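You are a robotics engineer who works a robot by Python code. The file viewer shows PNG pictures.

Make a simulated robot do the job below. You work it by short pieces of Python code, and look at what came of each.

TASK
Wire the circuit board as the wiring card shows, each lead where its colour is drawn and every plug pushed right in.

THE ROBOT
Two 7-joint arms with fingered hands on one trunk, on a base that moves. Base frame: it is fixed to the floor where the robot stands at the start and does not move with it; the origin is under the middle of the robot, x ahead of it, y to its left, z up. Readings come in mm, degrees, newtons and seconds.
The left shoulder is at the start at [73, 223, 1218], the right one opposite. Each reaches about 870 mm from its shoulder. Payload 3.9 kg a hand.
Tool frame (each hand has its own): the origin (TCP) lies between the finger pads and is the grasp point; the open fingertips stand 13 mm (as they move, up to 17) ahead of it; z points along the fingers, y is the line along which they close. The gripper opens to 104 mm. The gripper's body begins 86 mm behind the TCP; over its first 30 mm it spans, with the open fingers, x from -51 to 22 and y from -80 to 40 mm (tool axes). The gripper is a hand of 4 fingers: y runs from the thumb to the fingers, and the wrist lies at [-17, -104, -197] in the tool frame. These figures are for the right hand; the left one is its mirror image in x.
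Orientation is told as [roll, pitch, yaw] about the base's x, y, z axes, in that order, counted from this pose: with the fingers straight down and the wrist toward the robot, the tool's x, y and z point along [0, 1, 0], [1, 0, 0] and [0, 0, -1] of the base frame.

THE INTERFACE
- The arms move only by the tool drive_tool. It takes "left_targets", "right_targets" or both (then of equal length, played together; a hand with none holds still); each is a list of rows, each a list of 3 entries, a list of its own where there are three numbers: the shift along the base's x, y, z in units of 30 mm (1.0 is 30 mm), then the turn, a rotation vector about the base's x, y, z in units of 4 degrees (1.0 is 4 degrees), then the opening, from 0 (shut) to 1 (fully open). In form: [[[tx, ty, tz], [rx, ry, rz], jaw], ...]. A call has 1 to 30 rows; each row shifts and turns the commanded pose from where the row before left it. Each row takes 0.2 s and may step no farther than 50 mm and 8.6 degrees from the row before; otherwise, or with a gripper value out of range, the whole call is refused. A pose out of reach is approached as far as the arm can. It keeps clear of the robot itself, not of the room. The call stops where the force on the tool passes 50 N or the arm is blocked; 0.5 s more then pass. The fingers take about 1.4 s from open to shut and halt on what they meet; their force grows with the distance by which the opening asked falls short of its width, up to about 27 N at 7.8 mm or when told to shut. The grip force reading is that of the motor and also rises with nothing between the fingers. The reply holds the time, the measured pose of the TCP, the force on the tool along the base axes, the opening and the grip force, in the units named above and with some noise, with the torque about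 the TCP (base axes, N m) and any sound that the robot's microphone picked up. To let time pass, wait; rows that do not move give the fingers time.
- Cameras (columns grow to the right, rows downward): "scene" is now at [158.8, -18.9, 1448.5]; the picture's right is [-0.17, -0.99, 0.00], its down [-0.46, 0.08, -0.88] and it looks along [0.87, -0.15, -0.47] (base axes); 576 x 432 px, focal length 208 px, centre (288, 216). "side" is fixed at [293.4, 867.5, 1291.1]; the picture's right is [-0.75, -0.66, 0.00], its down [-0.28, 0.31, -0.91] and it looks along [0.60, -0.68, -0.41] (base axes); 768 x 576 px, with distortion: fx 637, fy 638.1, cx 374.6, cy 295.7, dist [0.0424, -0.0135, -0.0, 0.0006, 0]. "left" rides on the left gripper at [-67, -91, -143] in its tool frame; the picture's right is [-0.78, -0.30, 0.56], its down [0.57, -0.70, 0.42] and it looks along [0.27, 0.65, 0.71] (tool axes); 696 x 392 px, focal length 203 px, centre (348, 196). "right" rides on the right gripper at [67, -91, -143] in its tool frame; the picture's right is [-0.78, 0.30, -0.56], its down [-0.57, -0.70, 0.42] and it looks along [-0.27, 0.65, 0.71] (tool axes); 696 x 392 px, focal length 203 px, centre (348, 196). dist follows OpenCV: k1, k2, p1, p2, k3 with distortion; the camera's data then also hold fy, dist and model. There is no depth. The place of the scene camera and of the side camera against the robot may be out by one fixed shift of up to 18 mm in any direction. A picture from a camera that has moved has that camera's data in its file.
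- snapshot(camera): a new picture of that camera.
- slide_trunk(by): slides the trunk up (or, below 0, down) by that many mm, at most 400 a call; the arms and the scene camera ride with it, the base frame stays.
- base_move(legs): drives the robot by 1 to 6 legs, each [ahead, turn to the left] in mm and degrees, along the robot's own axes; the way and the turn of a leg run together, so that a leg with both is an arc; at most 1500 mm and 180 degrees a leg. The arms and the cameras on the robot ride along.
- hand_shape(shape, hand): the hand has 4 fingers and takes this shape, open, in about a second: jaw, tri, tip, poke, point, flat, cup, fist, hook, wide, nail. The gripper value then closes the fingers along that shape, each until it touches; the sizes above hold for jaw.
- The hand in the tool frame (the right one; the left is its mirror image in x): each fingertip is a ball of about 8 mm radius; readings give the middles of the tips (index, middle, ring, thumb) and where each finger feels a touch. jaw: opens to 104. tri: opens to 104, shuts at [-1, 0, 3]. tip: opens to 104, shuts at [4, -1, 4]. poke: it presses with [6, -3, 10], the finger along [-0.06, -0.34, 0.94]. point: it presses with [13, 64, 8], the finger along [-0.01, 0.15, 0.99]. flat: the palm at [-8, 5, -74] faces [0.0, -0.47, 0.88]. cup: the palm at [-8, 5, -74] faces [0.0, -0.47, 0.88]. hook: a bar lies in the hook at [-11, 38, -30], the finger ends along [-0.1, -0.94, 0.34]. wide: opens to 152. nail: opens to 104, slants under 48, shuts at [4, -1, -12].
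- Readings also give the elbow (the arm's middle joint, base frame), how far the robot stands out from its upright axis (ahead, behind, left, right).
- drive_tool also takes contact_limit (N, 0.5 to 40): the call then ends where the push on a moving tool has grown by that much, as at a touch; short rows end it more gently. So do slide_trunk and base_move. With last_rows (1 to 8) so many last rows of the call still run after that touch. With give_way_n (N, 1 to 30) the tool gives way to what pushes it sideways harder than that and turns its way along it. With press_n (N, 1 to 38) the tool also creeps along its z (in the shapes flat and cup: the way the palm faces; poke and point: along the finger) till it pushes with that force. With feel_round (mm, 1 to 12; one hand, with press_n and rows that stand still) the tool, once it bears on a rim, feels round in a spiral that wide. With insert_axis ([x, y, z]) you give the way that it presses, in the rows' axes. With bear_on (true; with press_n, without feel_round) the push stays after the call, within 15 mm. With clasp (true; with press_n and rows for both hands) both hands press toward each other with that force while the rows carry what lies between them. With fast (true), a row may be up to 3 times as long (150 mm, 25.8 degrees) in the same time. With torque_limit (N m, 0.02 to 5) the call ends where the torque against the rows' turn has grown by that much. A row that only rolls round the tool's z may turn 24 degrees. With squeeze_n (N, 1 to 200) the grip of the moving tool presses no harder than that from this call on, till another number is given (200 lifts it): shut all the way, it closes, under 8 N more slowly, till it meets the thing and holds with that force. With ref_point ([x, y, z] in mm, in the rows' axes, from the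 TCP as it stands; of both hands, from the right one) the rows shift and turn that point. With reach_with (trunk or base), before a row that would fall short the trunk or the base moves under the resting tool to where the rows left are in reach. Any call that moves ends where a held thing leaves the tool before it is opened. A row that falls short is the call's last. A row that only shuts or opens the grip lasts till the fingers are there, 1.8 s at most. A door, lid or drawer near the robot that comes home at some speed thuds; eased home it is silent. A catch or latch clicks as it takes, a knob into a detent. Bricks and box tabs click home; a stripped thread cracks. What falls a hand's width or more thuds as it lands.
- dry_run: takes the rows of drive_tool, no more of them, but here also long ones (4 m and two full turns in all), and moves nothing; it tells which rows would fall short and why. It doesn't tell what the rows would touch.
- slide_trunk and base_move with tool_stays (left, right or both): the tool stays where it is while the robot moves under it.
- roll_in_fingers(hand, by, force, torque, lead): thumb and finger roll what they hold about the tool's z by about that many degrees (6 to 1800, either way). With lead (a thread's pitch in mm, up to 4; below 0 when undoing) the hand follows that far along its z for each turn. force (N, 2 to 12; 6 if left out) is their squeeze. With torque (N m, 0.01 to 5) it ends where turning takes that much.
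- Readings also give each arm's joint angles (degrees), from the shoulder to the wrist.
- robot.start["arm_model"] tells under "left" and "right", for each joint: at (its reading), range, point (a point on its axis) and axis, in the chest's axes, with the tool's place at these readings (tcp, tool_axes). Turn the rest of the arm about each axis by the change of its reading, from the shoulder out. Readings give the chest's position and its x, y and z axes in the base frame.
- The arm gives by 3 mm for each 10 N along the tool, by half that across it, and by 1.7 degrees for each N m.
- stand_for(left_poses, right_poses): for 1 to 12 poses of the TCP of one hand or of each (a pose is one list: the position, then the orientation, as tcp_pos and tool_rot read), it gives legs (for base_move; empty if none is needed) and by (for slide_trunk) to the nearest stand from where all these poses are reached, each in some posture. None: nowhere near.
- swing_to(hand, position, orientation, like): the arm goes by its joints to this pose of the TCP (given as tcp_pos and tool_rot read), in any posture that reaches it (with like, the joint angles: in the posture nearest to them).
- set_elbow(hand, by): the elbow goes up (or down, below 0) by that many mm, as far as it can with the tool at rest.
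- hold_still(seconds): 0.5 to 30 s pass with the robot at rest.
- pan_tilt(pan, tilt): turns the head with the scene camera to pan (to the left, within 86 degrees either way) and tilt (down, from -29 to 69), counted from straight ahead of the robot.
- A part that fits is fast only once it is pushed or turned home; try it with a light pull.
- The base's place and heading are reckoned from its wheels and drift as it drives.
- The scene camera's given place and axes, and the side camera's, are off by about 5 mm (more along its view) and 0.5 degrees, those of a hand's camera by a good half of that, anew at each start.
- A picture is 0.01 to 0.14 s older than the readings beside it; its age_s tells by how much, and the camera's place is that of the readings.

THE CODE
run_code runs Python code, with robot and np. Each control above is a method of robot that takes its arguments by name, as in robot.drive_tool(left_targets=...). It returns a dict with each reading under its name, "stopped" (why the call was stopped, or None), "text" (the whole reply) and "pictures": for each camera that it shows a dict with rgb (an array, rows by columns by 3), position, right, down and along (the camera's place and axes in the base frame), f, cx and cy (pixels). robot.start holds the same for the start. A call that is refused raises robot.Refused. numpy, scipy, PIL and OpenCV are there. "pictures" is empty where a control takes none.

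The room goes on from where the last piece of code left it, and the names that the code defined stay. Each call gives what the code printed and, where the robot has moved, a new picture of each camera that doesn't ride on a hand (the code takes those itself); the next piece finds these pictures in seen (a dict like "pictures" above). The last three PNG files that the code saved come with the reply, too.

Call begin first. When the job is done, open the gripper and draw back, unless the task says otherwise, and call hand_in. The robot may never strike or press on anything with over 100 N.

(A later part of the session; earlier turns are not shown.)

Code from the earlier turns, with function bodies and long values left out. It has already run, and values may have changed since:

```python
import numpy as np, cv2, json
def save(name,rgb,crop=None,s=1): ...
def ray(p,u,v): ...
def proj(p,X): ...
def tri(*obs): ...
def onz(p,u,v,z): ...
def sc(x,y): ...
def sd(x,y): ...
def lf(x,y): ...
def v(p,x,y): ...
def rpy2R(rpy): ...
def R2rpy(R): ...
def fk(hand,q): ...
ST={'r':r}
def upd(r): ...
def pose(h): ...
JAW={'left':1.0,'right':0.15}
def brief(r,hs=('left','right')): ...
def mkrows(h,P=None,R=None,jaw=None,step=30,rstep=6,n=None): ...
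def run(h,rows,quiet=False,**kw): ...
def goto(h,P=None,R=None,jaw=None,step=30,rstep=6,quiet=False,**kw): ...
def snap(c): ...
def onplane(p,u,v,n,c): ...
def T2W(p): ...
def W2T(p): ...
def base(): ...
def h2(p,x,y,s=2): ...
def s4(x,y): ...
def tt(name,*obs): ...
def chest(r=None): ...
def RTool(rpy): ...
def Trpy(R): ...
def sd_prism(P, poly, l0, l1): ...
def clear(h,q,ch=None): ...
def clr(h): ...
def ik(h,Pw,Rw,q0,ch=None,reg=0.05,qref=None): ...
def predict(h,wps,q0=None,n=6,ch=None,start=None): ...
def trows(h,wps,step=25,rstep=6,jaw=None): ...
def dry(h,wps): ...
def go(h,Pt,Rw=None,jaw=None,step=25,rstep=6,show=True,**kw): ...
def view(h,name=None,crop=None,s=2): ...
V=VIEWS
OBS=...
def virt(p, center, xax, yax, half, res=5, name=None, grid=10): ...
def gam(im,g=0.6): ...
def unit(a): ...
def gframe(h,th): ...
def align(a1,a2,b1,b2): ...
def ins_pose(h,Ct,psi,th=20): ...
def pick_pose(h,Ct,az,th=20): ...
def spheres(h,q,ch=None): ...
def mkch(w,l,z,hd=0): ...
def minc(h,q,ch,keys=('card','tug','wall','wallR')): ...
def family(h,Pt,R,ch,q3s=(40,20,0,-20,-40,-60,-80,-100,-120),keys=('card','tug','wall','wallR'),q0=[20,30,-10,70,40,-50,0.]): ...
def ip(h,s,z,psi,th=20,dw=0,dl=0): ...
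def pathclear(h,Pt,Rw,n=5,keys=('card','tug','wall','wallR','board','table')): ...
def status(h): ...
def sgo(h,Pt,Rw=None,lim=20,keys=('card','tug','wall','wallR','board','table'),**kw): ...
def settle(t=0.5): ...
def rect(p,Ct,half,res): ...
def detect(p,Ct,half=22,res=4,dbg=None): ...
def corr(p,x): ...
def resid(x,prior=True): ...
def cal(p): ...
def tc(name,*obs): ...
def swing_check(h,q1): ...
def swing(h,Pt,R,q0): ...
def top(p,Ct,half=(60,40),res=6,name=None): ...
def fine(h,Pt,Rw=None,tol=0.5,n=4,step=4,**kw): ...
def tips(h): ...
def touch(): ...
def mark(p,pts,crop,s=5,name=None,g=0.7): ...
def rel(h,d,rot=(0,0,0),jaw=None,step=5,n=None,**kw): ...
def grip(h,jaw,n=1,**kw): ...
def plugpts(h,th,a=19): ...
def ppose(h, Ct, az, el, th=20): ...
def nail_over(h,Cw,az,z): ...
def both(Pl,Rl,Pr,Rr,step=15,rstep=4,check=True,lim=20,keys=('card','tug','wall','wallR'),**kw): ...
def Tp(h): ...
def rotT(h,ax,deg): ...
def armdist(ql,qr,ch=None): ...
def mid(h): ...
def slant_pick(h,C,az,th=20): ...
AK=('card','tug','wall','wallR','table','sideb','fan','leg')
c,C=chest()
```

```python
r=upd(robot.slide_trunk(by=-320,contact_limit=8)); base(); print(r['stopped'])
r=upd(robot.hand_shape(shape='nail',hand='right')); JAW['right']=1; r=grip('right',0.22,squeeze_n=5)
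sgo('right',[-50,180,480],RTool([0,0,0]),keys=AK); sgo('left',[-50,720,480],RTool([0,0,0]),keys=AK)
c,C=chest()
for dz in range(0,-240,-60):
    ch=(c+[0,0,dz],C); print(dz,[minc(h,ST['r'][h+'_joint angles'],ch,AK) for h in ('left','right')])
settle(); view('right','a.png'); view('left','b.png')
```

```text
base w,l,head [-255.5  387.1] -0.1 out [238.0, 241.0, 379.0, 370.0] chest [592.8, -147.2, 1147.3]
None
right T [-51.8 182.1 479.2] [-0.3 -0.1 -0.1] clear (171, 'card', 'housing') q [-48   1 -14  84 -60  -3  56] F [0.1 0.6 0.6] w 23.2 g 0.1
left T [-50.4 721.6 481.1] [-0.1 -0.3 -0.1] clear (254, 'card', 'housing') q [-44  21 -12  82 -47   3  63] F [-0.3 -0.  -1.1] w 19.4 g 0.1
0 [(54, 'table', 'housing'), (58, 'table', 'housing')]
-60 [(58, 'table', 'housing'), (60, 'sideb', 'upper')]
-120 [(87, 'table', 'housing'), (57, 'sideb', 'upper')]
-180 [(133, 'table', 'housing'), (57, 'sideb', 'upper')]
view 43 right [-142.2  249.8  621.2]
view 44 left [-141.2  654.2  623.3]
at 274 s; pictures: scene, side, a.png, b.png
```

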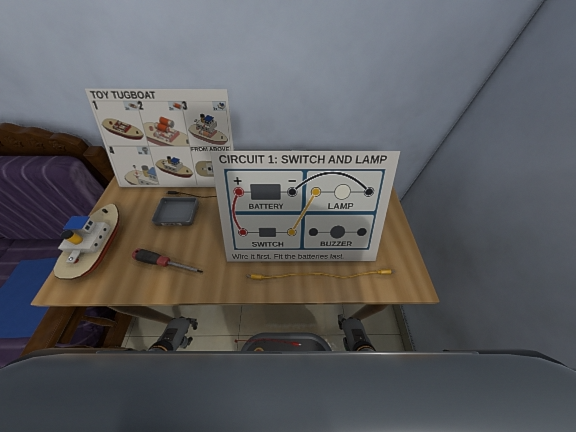

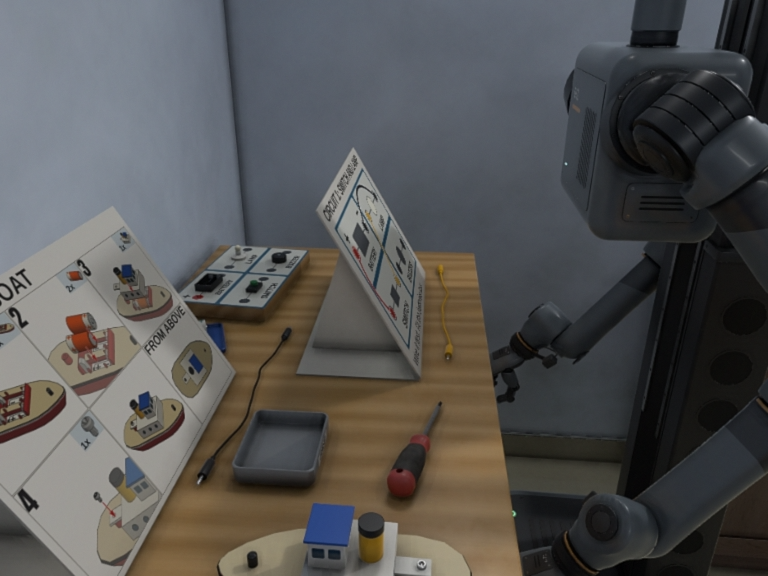

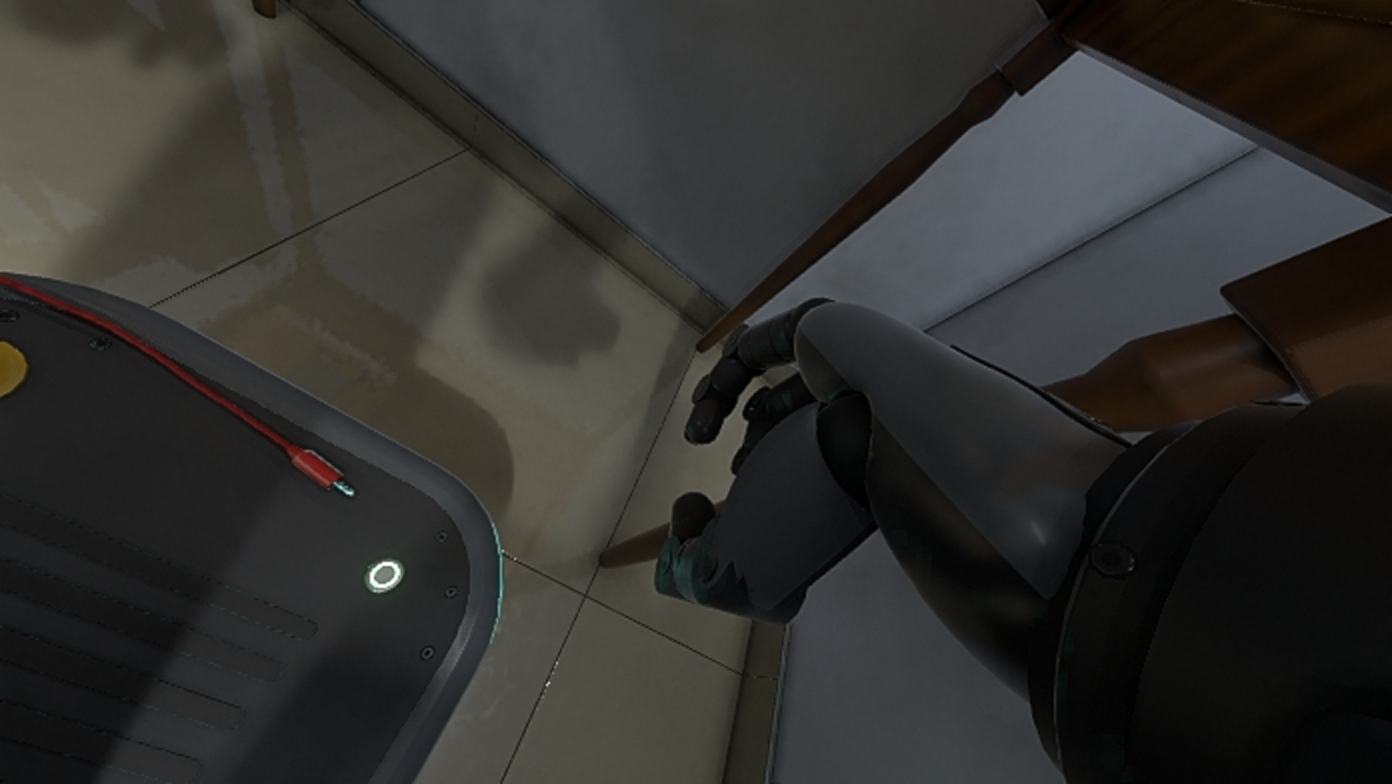

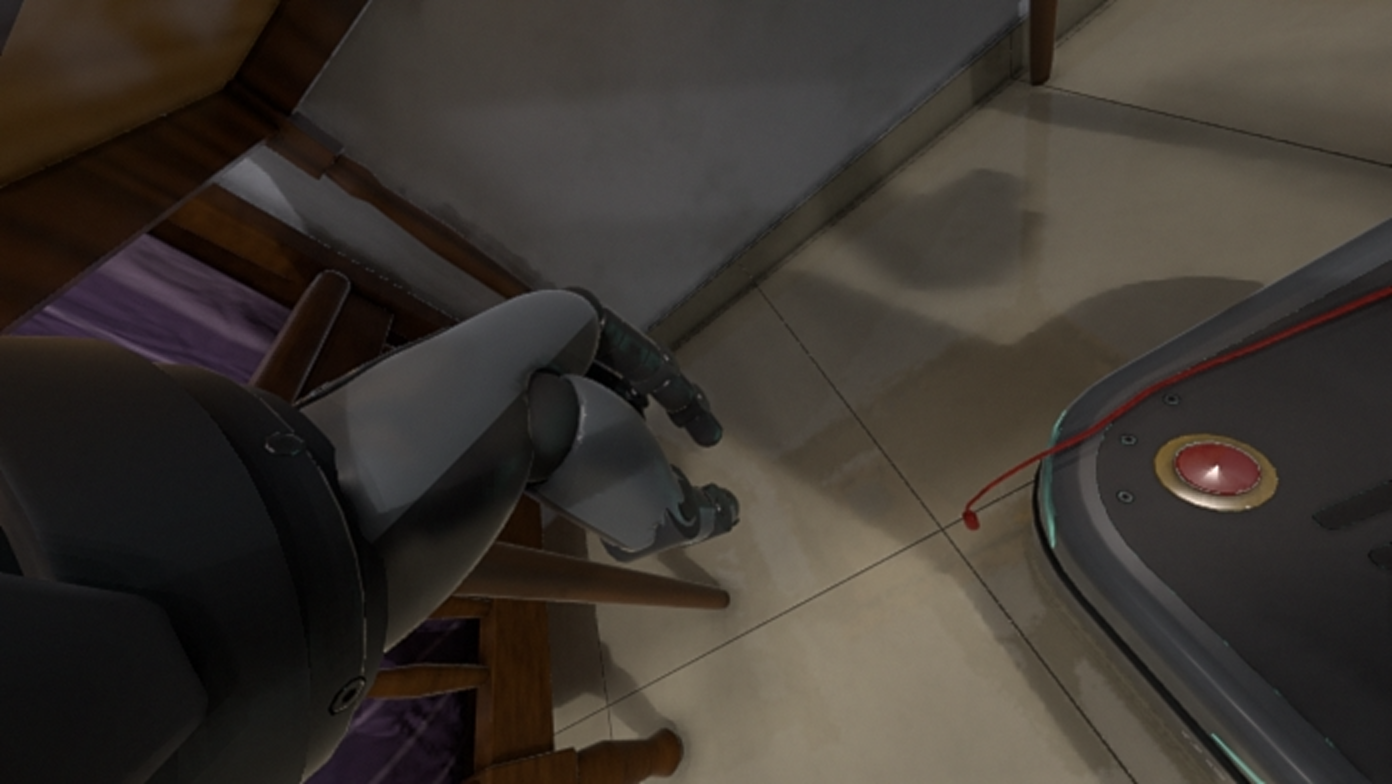

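```python
r=upd(robot.slide_trunk(by=-150,contact_limit=8)); base(); print(r['stopped']); status('right')
Pt,R=nail_over('right',[-72,346],-98,300); print(Pt,Trpy(R))
dry('right',[(Pt,R),(Pt+[0,0,-20],R),(Pt+[0,0,-38],R)]); predict('right',[(Pt,R),(Pt+[0,0,-38],R)])
settle(); view('right','a.png'); view('left','b.png')
```

```text
base w,l,head [-255.5  387.1] -0.1 out [264.0, 241.0, 398.0, 290.0] chest [594.2, -148.6, 994.3]
None
right T [-51.4 183.3 328.7] [-0.3 -0.1 -0.1] clear (247, 'card', 'housing') q [-48   1 -15  84 -57  -3  53] F [-0.4  0.  -0.2] w 23.2 g 0.0
[-73.05248844 340.47688783 287.25      ] [  0.   0. -20.]
every row is in reach
-> [-73.05248844 340.47688783 287.25      ] err 18.3 q [-39.  -3. -33.  83. 107.  36. -94.] {}
-> [-73.05248844 340.47688783 249.25      ] err 0.0 q [-32.  -5. -32.  70. 101.  36. -83.] {}
view 45 right [-141.   249.9  470.5]
view 46 left [-141.5  655.   474. ]
at 284 s; pictures: scene, side, a.png, b.png
```

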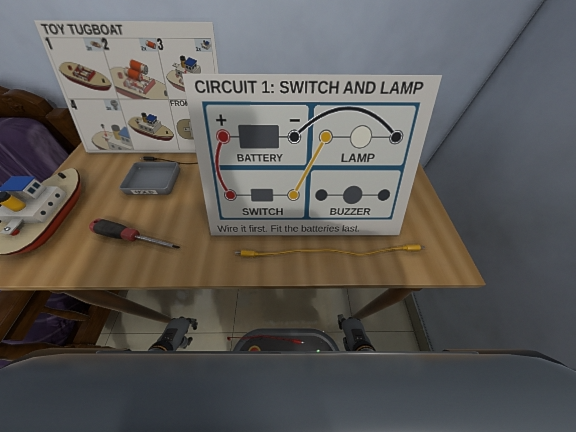

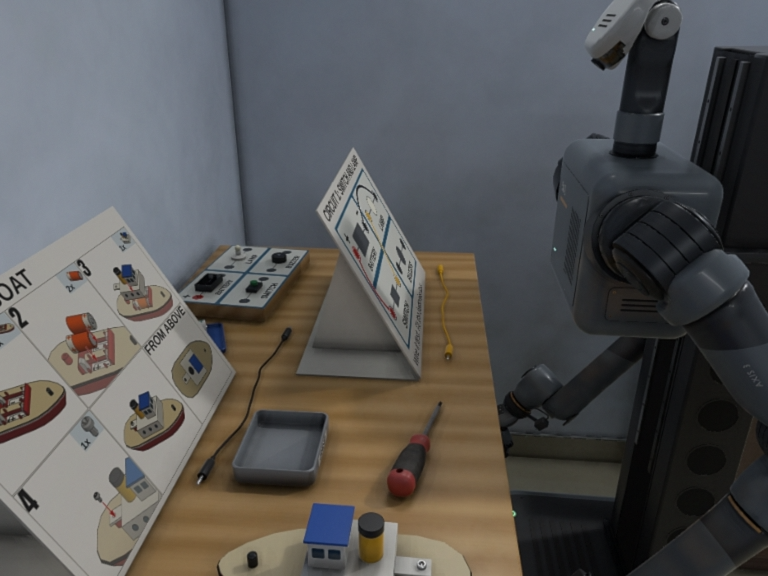

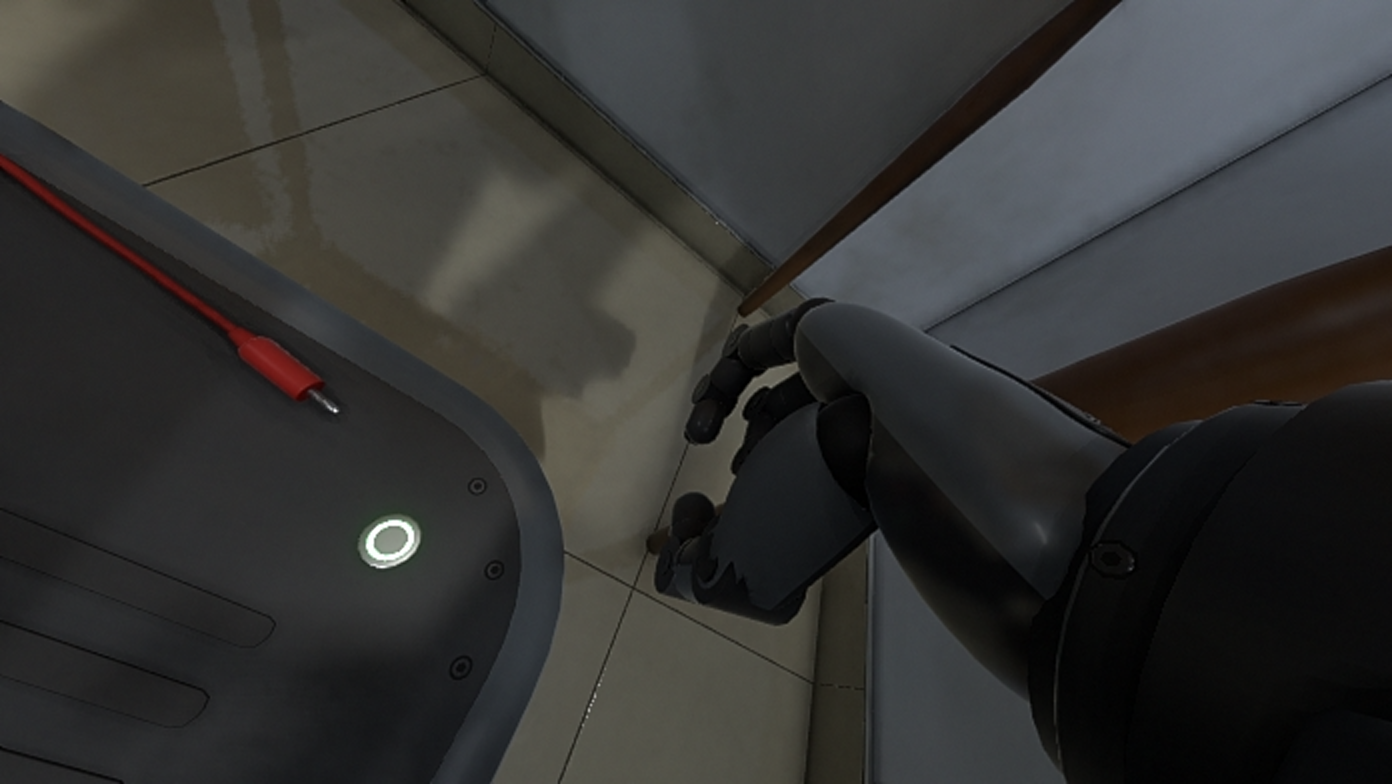

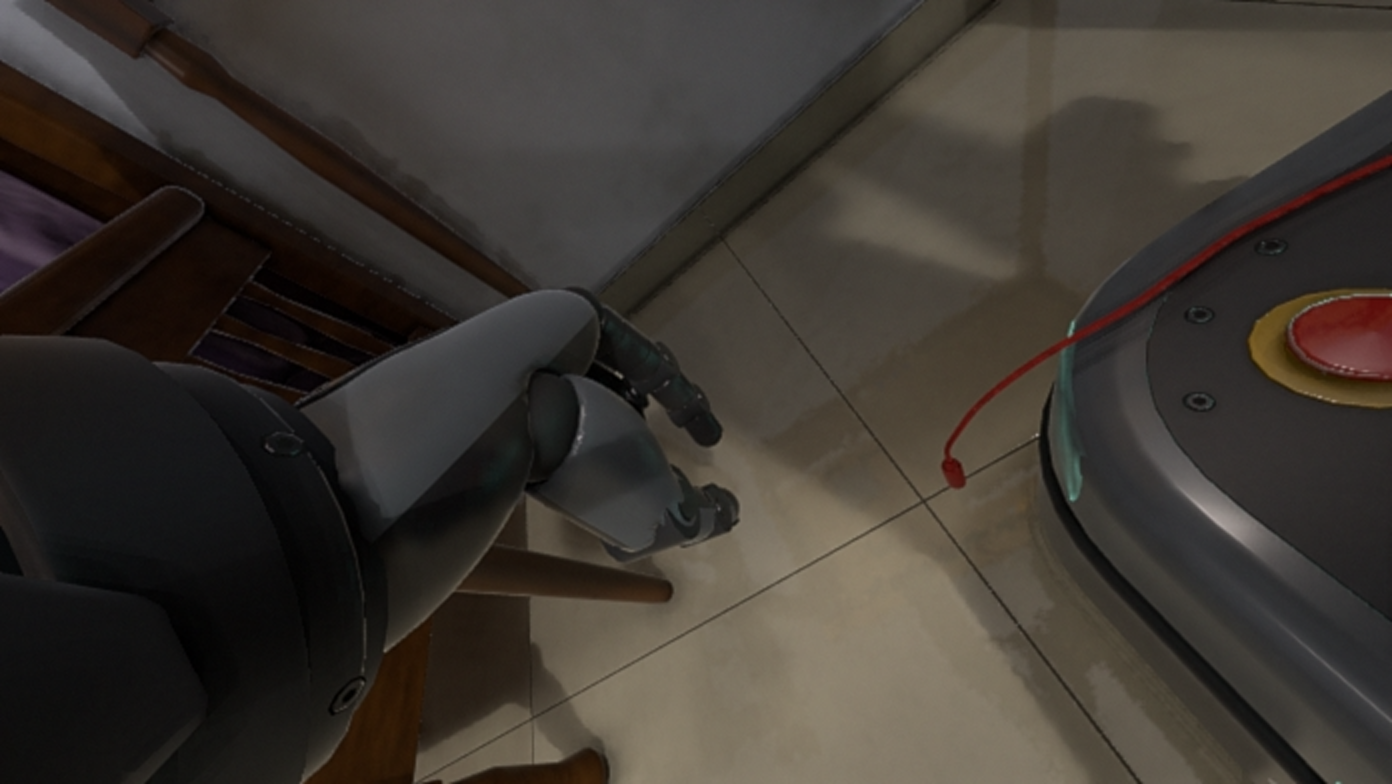

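```python
tc('tip',(43,353,493),(45,339,411),(41,1198,557))
tc('front',(43,335,481),(45,311,391),(41,1184,560))
tc('rear',(43,297,457),(45,250,347),(41,1152,567))
Pt,R=nail_over('right',[-72,300],-98,325)
r=go('right',Pt,R,step=12,rstep=3,contact_limit=6); settle(); p=view('right','a.png'); top(p,[-72,345,262],(60,45),7,'b.png')
```

```text
tip [-76.3 317.5 258.6] [1.3, 1.2, 2.1]
front [-74.5 330.5 259.1] [1.3, 1.2, 1.5]
rear [-70.  359.1 255. ] [0.7, 1.0, 0.5]
right [799.9, -117.8, 313.6] [0.2, -0.2, 18.0] F [0.3, -0.7, -0.6] w 23.2 g 0.1 q [-41.9, 5.0, -34.6, 73.4, -90.7, -33.2, 112.9]
  > right hand out of reach, approached as far as the arm can: row 10 (row 10: the arm would meet the robot's body; short by 6.0 mm and 1.0 degrees)
right T [-70.3 287.9 313.6] [  0.2  -0.2 -18.6] {'sideb': (77, 'upper')}
view 47 right [-136.5  378.5  455.9]
at 290 s; pictures: scene, side, a.png, b.png
```

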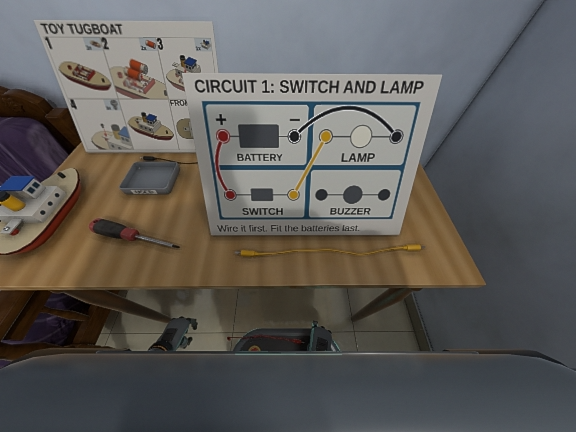

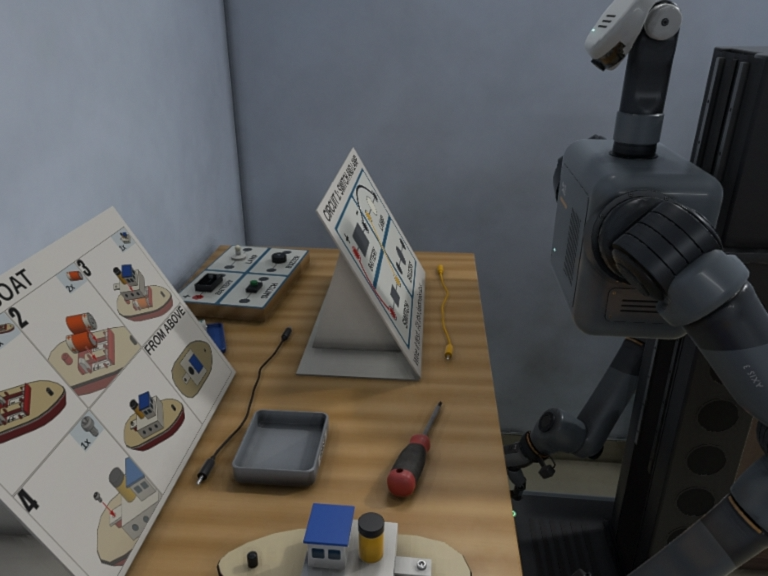

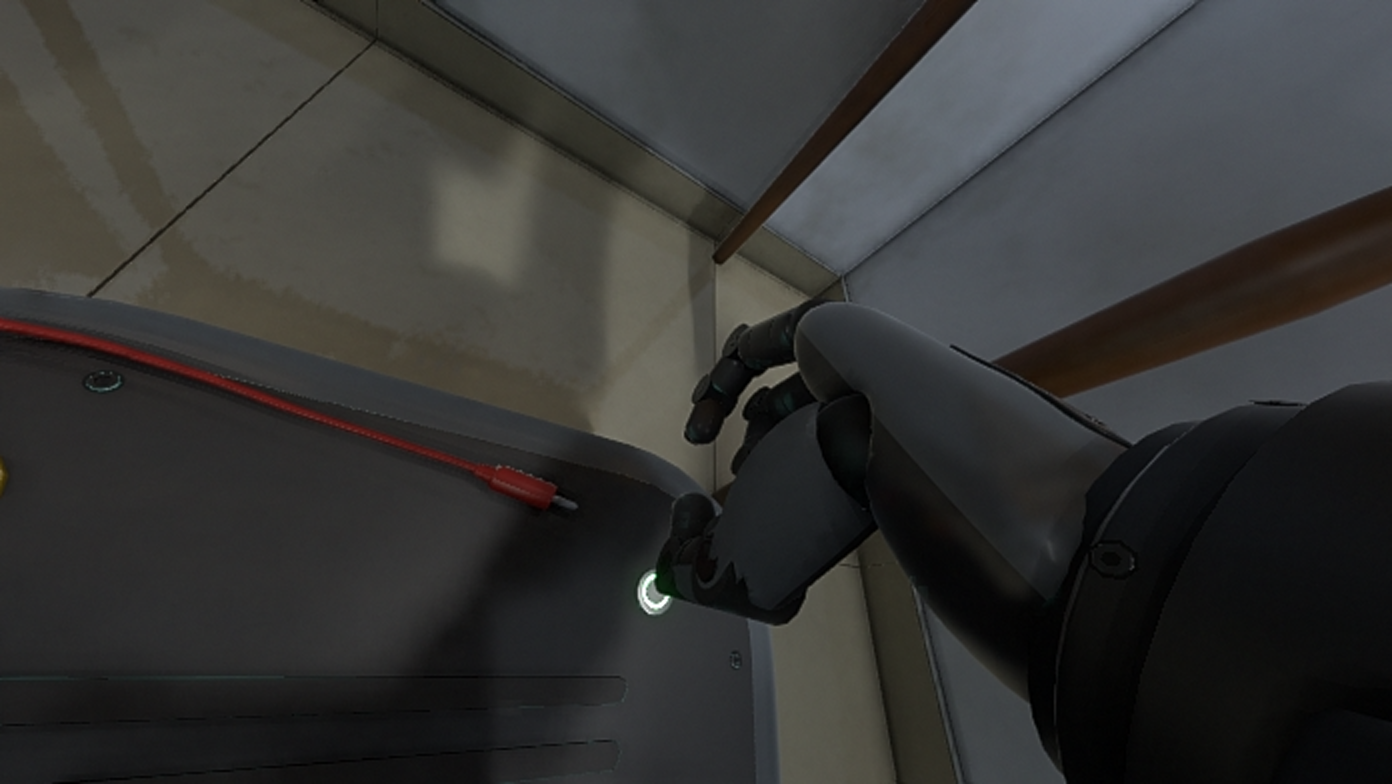

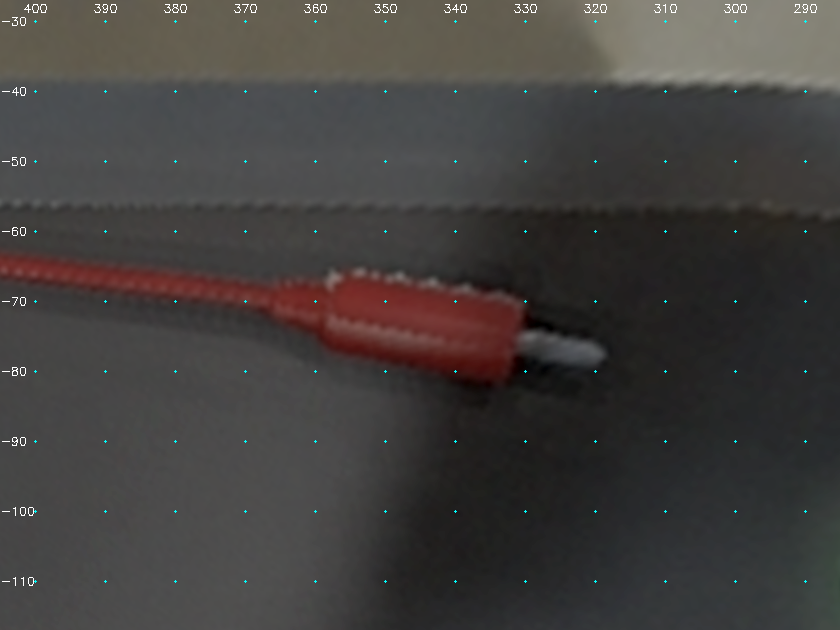

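```python
r=upd(robot.set_elbow(hand='right',by=30)); status('right'); print(W2T(r['right_elbow']),minc('right',r['right_joint angles'],None,AK))
tc('front',(43,335,481),(45,311,391),(47,553,497))
tc('tip',(43,353,493),(45,339,411),(47,578,506))
Pt,R=nail_over('right',[-72.6,345],-98.3,300)
dry('right',[(Pt,R),(Pt+[0,0,-20],R),(Pt+[0,0,-42],R)]); predict('right',[(Pt,R),(Pt+[0,0,-38],R)])
```

```text
right T [-70.3 288.  313.6] [  0.2  -0.2 -18.6] clear (261, 'card', 'housing') q [-42   5 -35  73 -91 -33 113] F [-0.9 -0.7 -0.1] w 23.2 g 0.0
[-365.5  172.2  763.1] (77, 'sideb', 'upper')
front [-73.9 330.3 258.5] [1.2, 0.8, 0.6]
tip [-75.5 317.3 257.8] [0.9, 0.5, 0.7]
right hand would fall short: row 3 (row 3: the arm would meet the robot's body; short by 4.0 mm and 0.0 degrees; no clear posture reaches the last pose from here; it does with the base -100.0 mm ahead and 0.0 to the left; with reach_with the robot looks for a place from which the rows are in reach)
-> [-73.68139283 339.48247433 287.25      ] err 0.0 q [-36.  -1. -38.  60. -95. -39. 121.] {}
-> [-73.68139283 339.48247433 249.25      ] err 0.0 q [-27.  -3. -39.  46. -98. -41. 132.] {}
at 291 s; pictures: scene, side
```

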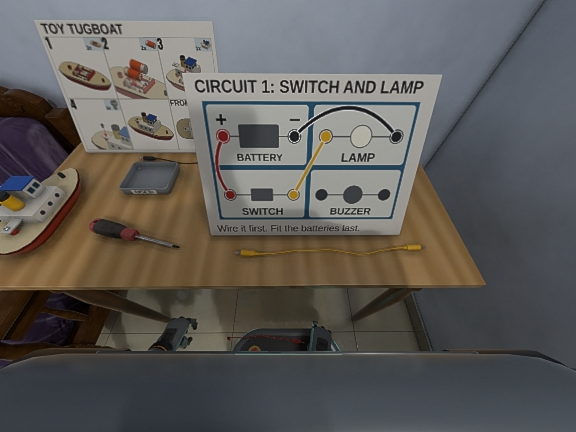

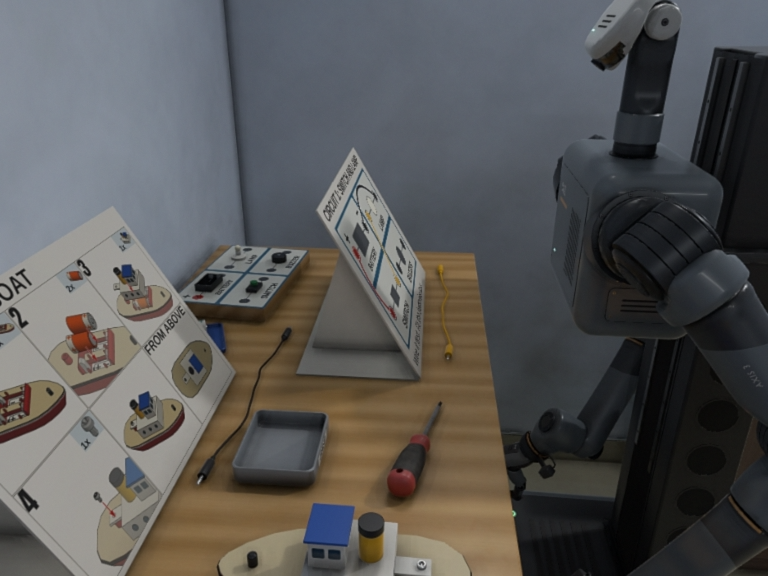

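```python
Pt,R=nail_over('right',[-72.2,344.5],-98.3,300); r=go('right',Pt,R,step=8,rstep=3,contact_limit=5)
Pt,R=nail_over('right',[-72.2,344.5],-98.3,280); r=go('right',Pt,R,step=4,contact_limit=3,show=False)
for i in range(2):
    e=np.array([-72.2,344.5])-mid('right')[:2]
    if np.linalg.norm(e)>0.7: rel('right',[e[0],e[1],0],n=2)
print(tips('right')); p=view('right'); a=mark(p,list(tips('right')),(270,180,410,300),5)
r=rel('right',[0,0,-20],step=1.5,contact_limit=2); status('right'); print(tips('right'),touch())
p=view('right'); b=mark(p,list(tips('right')),(270,180,410,300),5); save('a.png',np.hstack([a,b]))
```

```text
right [764.4, -80.2, 287.5] [0.0, -0.1, 15.9] F [0.8, -0.8, 0.4] w 23.2 g 0.1 q [-21.6, 11.6, -64.6, 61.6, -66.3, -55.8, 124.5]
right T [-76.4 339.2 287.5] [ -0.   -0.1 -20.7] {}
(array([-53.3, 341.9, 280.2]), array([-91.8, 347.8, 281.3]))
view 48 right [-134.3  433.   411.1]
right T [-73.4 338.4 249.6] [ -0.2   0.5 -20.1] clear (284, 'card', 'upper') q [-16   7 -66  48 -68 -52 132] F [-0.   0.3 -0.5] w 23.2 g 0.1
(array([-53. , 341. , 261.8]), array([-91.5, 346.9, 262.9])) []
view 49 right [-134.2  432.1  392.3]
at 300 s; pictures: scene, side, a.png
```

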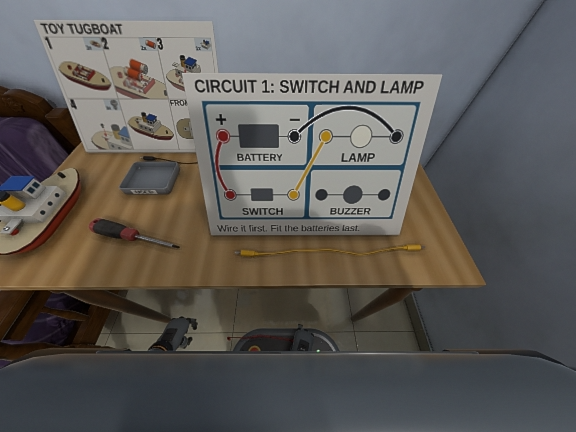

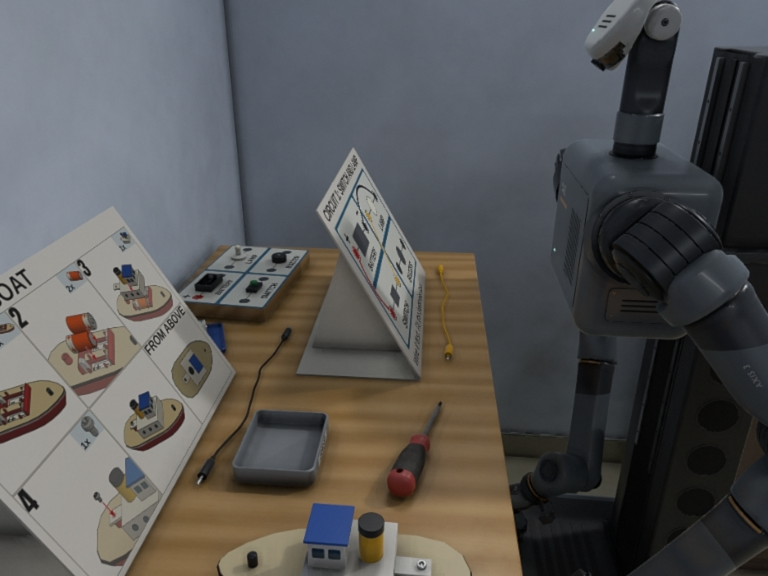

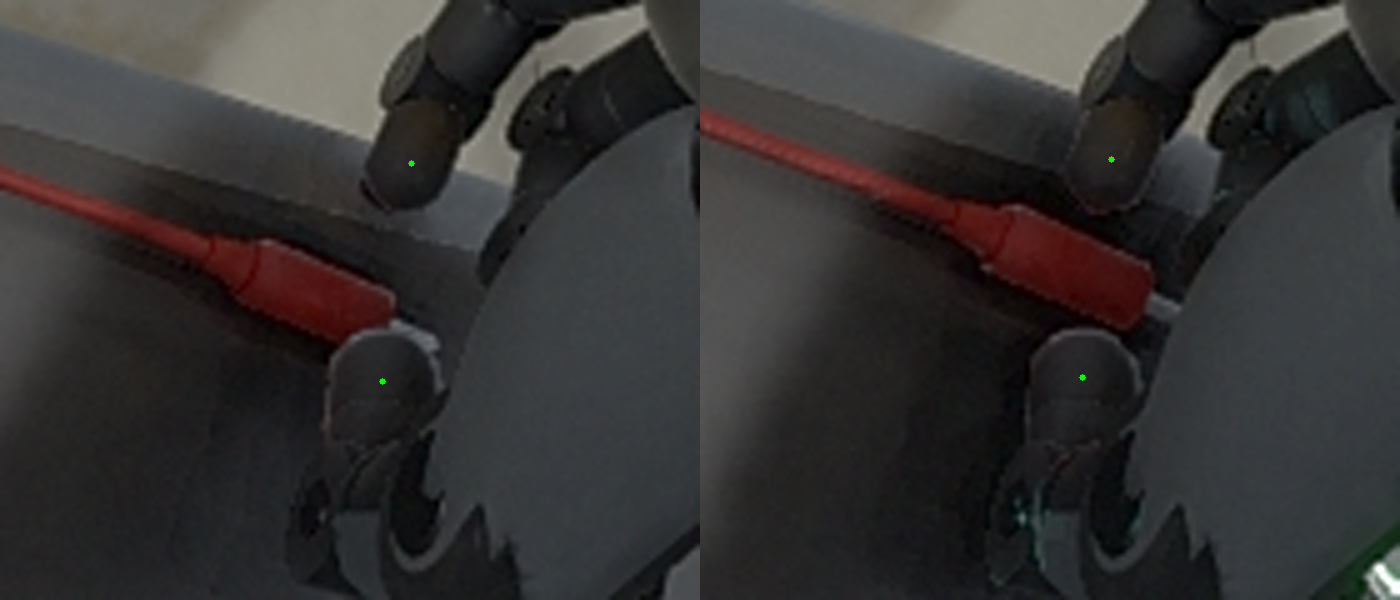

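```python
r=rel('right',[0,0,-5],step=0.8,contact_limit=1.5); status('right'); print(tips('right'),touch())
r=grip('right',0,n=8,squeeze_n=5); status('right'); print(tips('right'),touch())
r=rel('right',[0,0,16],step=6); r=settle(); status('right'); print(tips('right'),touch())
p=view('right'); b=mark(p,list(tips('right')),(270,180,410,300),6,'a.png')
```

```text
right T [-73.5 338.2 249.6] [ -0.2   0.5 -20.1] clear (284, 'card', 'upper') q [-16   7 -66  48 -68 -52 132] F [-0.1 -0.2 -0.4] w 23.2 g 0.0
(array([-53.1, 340.8, 261.8]), array([-91.6, 346.7, 262.9])) []
right T [-73.5 338.2 249.7] [ -0.2   0.5 -20.1] clear (284, 'card', 'upper') q [-16   7 -66  48 -68 -52 132] F [-0.  -0.2  0.7] w 4.3 g 5.1
(array([-64.4, 343.2, 261.2]), array([-86.3, 344.4, 262.8])) ['right_touch: [[2.7, 1.7, -4.8], -, -, [3.6, -9.4, -6.3]]']
right T [-73.3 339.3 265.5] [ -0.2   0.5 -20.1] clear (290, 'card', 'upper') q [-19   9 -65  54 -67 -54 128] F [ 0.1  0.3 -0.1] w 3.7 g 4.6
(array([-64.1, 344.3, 277. ]), array([-86. , 345.5, 278.6])) ['right_touch: [[3.4, 1.6, -5.3], -, -, [2.2, -8.9, -4.5]]']
view 50 right [-135.4  434.2  408. ]
at 306 s; pictures: scene, side, a.png
```

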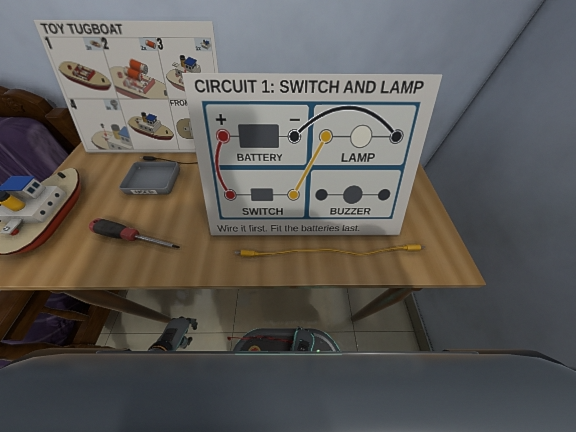

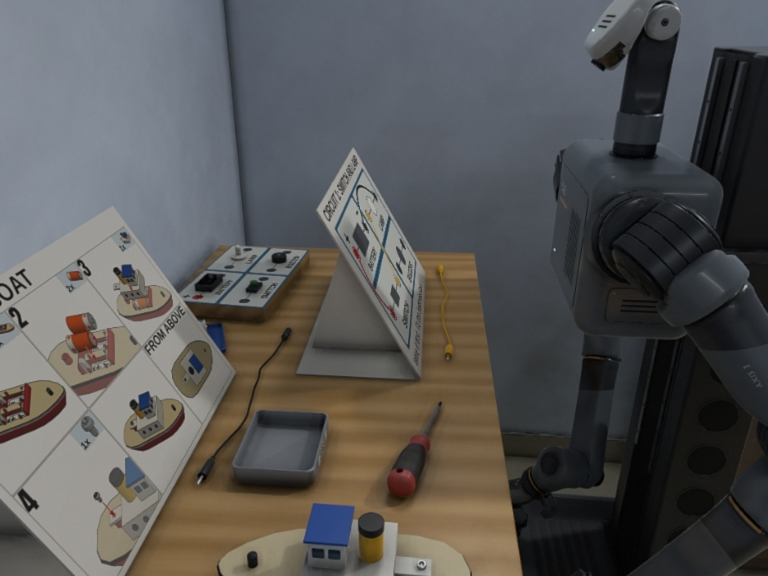

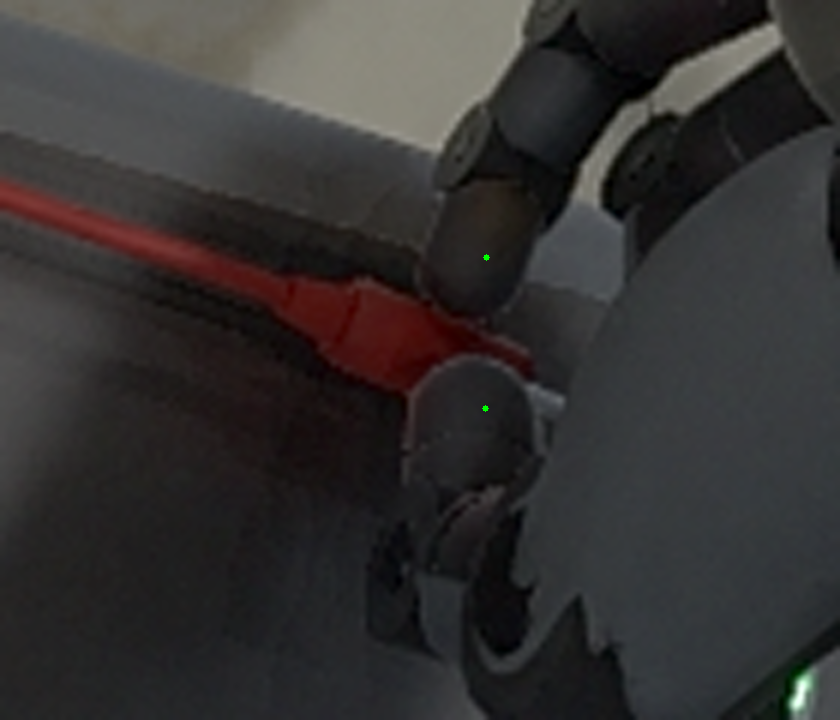

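```python
def held(h):
    t=[l for l in touch() if l.startswith(h)]
    return bool(t) and t[0].count('[')>=3
def need(h):
    if not held(h): raise Exception(h+' lost it '+str(touch()))
r=rel('right',[0,0,50],step=5); need('right'); print(touch())
go('left',[-115,720,340],RTool([0,0,0]),show=False); status('left')
r=rel('right',[-20,-20,50],step=5); need('right'); status('right'); print(touch())
r=rel('right',[-25,-40,10],step=5); need('right'); status('right'); print(touch())
c,C=chest()
for dz in range(0,520,60):
    ch=(c+[0,0,dz],C); print(dz,[minc(h,ST['r'][h+'_joint angles'],ch,AK) for h in ('left','right')])
settle(); view('right','a.png'); view('left','b.png')
```

```text
['right_touch: [[2.9, 2.2, -5.2], -, -, [1.8, -8.6, -5.3]]']
left T [-114.   723.   339.9] [ 0.1 -0.1  0.2] clear (331, 'card', 'upper') q [-53  14  -6  84 -49  10  56] F [ 0.   0.2 -0.3] w 19.4 g 0.0
right T [-93.3 320.7 366.2] [ -0.1   0.6 -20.2] clear (242, 'card', 'housing') q [-31  22 -64  87 -64 -61 112] F [ 0.9  0.2 -0.4] w 3.7 g 5.2
['right_touch: [[3.5, 2.1, -5.4], -, -, [1.8, -9.4, -4.0]]']
right T [-119.1  279.8  374.5] [  0.    0.6 -20.2] clear (216, 'wallR', 'upper') q [-25  35 -75  93 -57 -68 121] F [ 1.   2.2 -0.8] w 3.3 g 4.5
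['right_touch: [[3.2, 3.7, -4.0], -, -, [0.2, -8.4, -4.5]]']
0 [(155, 'table', 'housing'), (128, 'table', 'housing')]
60 [(129, 'table', 'housing'), (112, 'table', 'housing')]
120 [(121, 'table', 'housing'), (109, 'table', 'palm')]
180 [(88, 'table', 'palm'), (76, 'table', 'index')]
240 [(65, 'table', 'index'), (63, 'table', 'index')]
300 [(60, 'table', 'index'), (61, 'table', 'index')]
360 [(59, 'table', 'index'), (62, 'table', 'index')]
420 [(67, 'table', 'index'), (89, 'table', 'index')]
480 [(106, 'table', 'index'), (123, 'fan', 'upper')]
view 51 right [-178.9  371.4  518.9]
view 52 left [-206.   654.6  481.2]
at 316 s; pictures: scene, side, a.png, b.png
```

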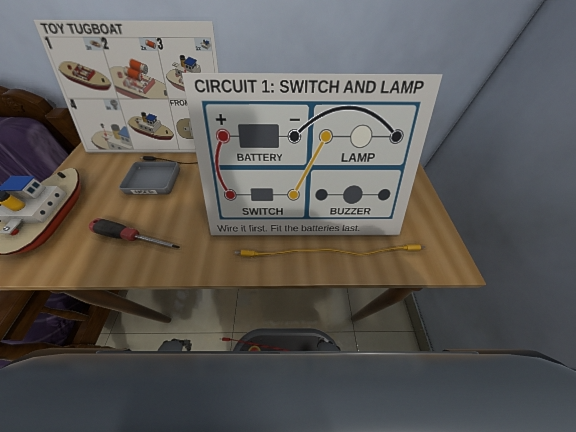

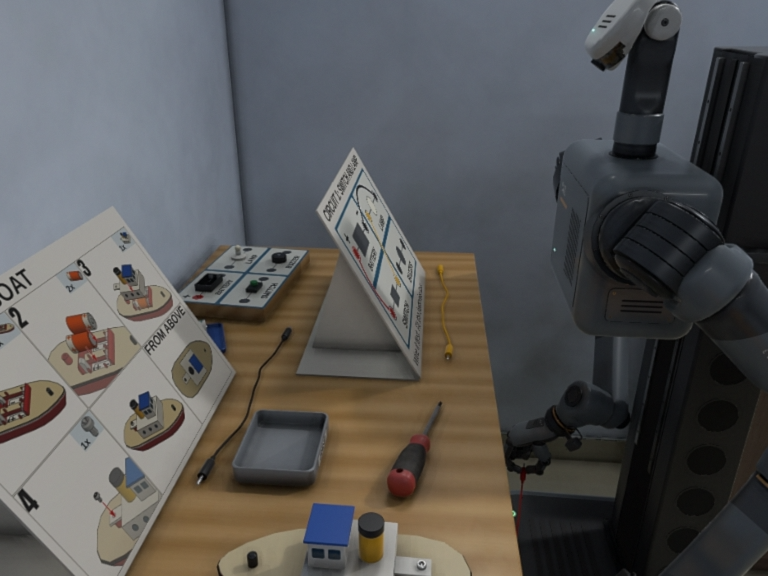

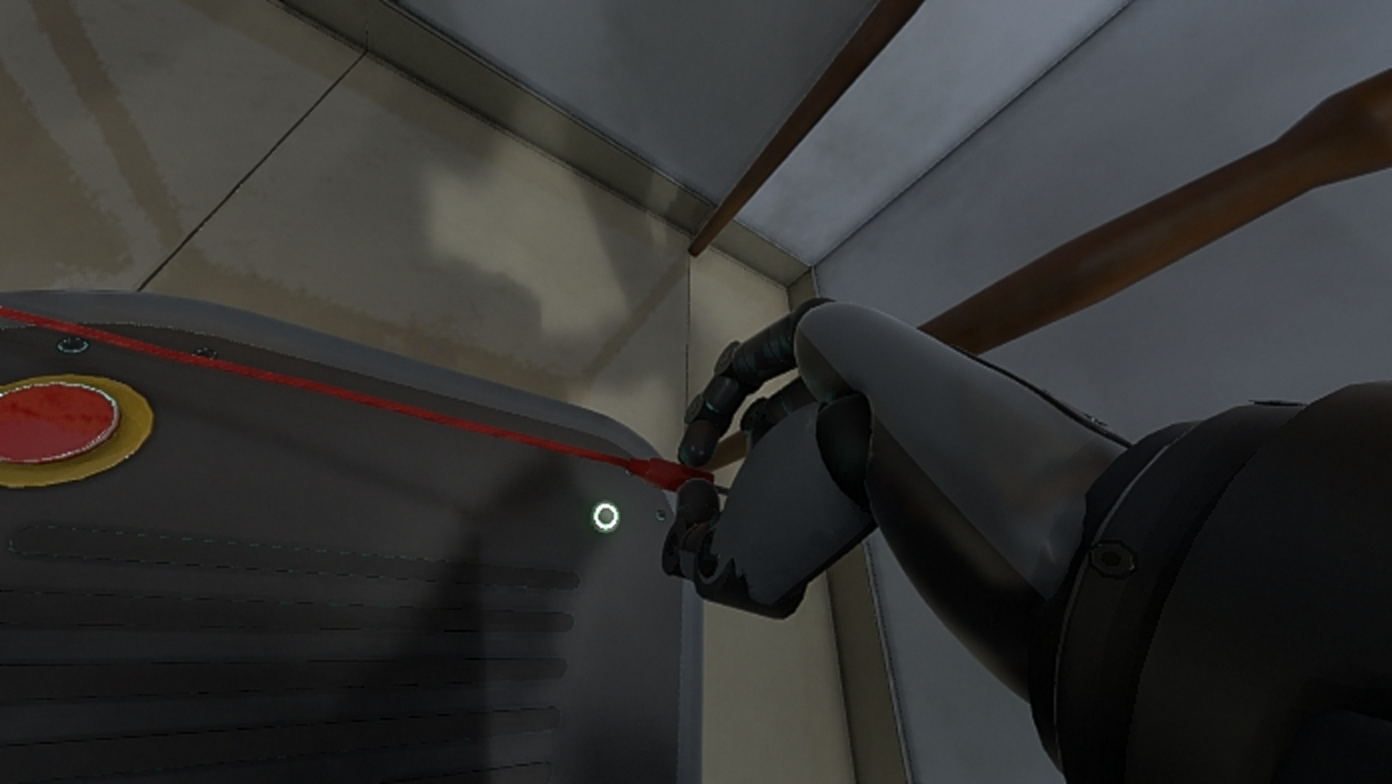

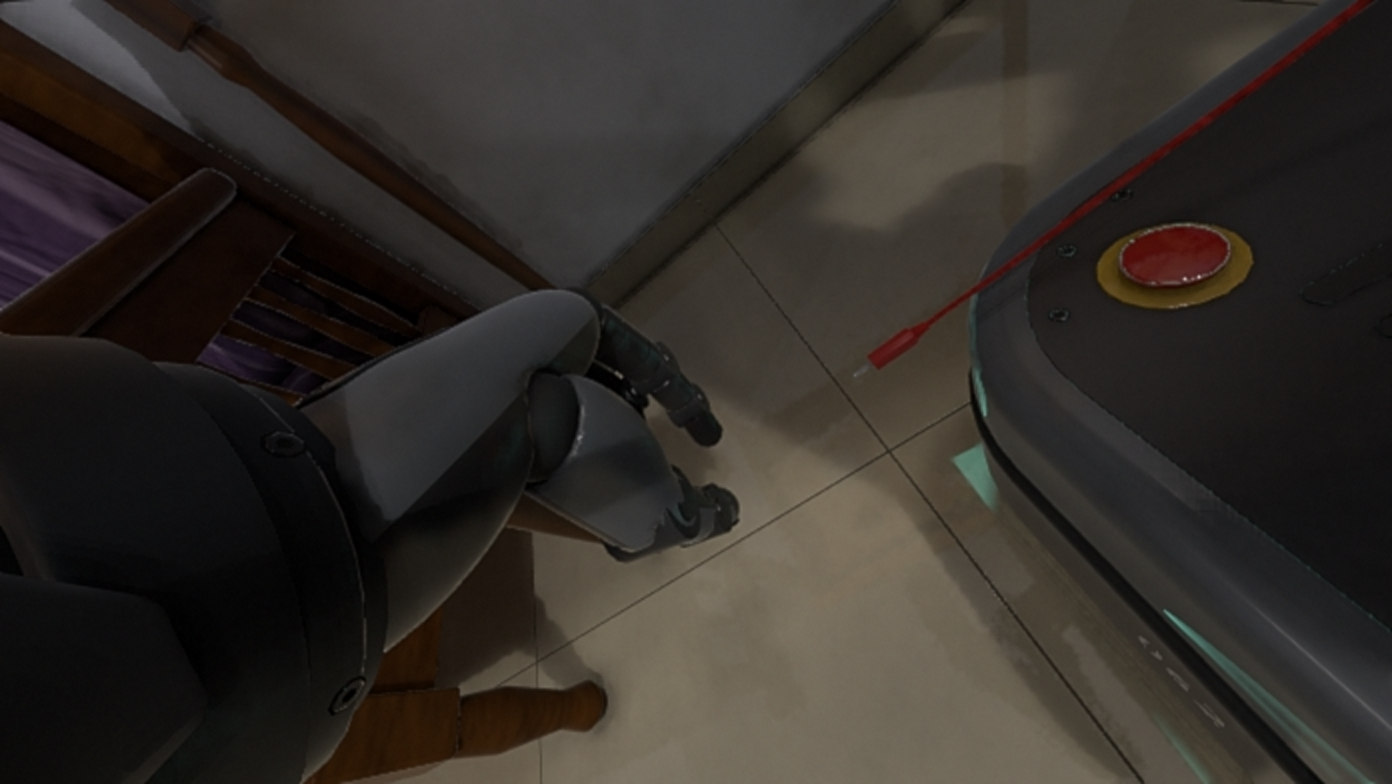

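```python
r=rel('right',[40,55,0],step=5); need('right'); settle(); status('right'); print(touch())
dry('right',[([-65,380,420],pose('right')[1]),([-65,420,470],pose('right')[1]),([-65,450,520],pose('right')[1])])
dry('right',[([-65,380,420],RTool([0,0,10])),([-65,440,470],RTool([0,0,30])),([-65,480,520],RTool([0,0,45]))])
view('right','a.png'); view('left','b.png')
```

```text
right T [-78.5 333.9 373.9] [ -0.2   0.5 -20.1] clear (224, 'card', 'housing') q [-20  25 -75  89 -53 -70 114] F [-0.4 -0.  -0.2] w 3.3 g 5.0
['right_touch: [[2.5, 3.5, -4.5], -, -, [0.7, -7.1, -4.4]]']
every row is in reach
every row is in reach
view 53 right [-138.   428.9  517.4]
view 54 left [-206.   654.6  481.2]
at 320 s; pictures: scene, side, a.png, b.png
```

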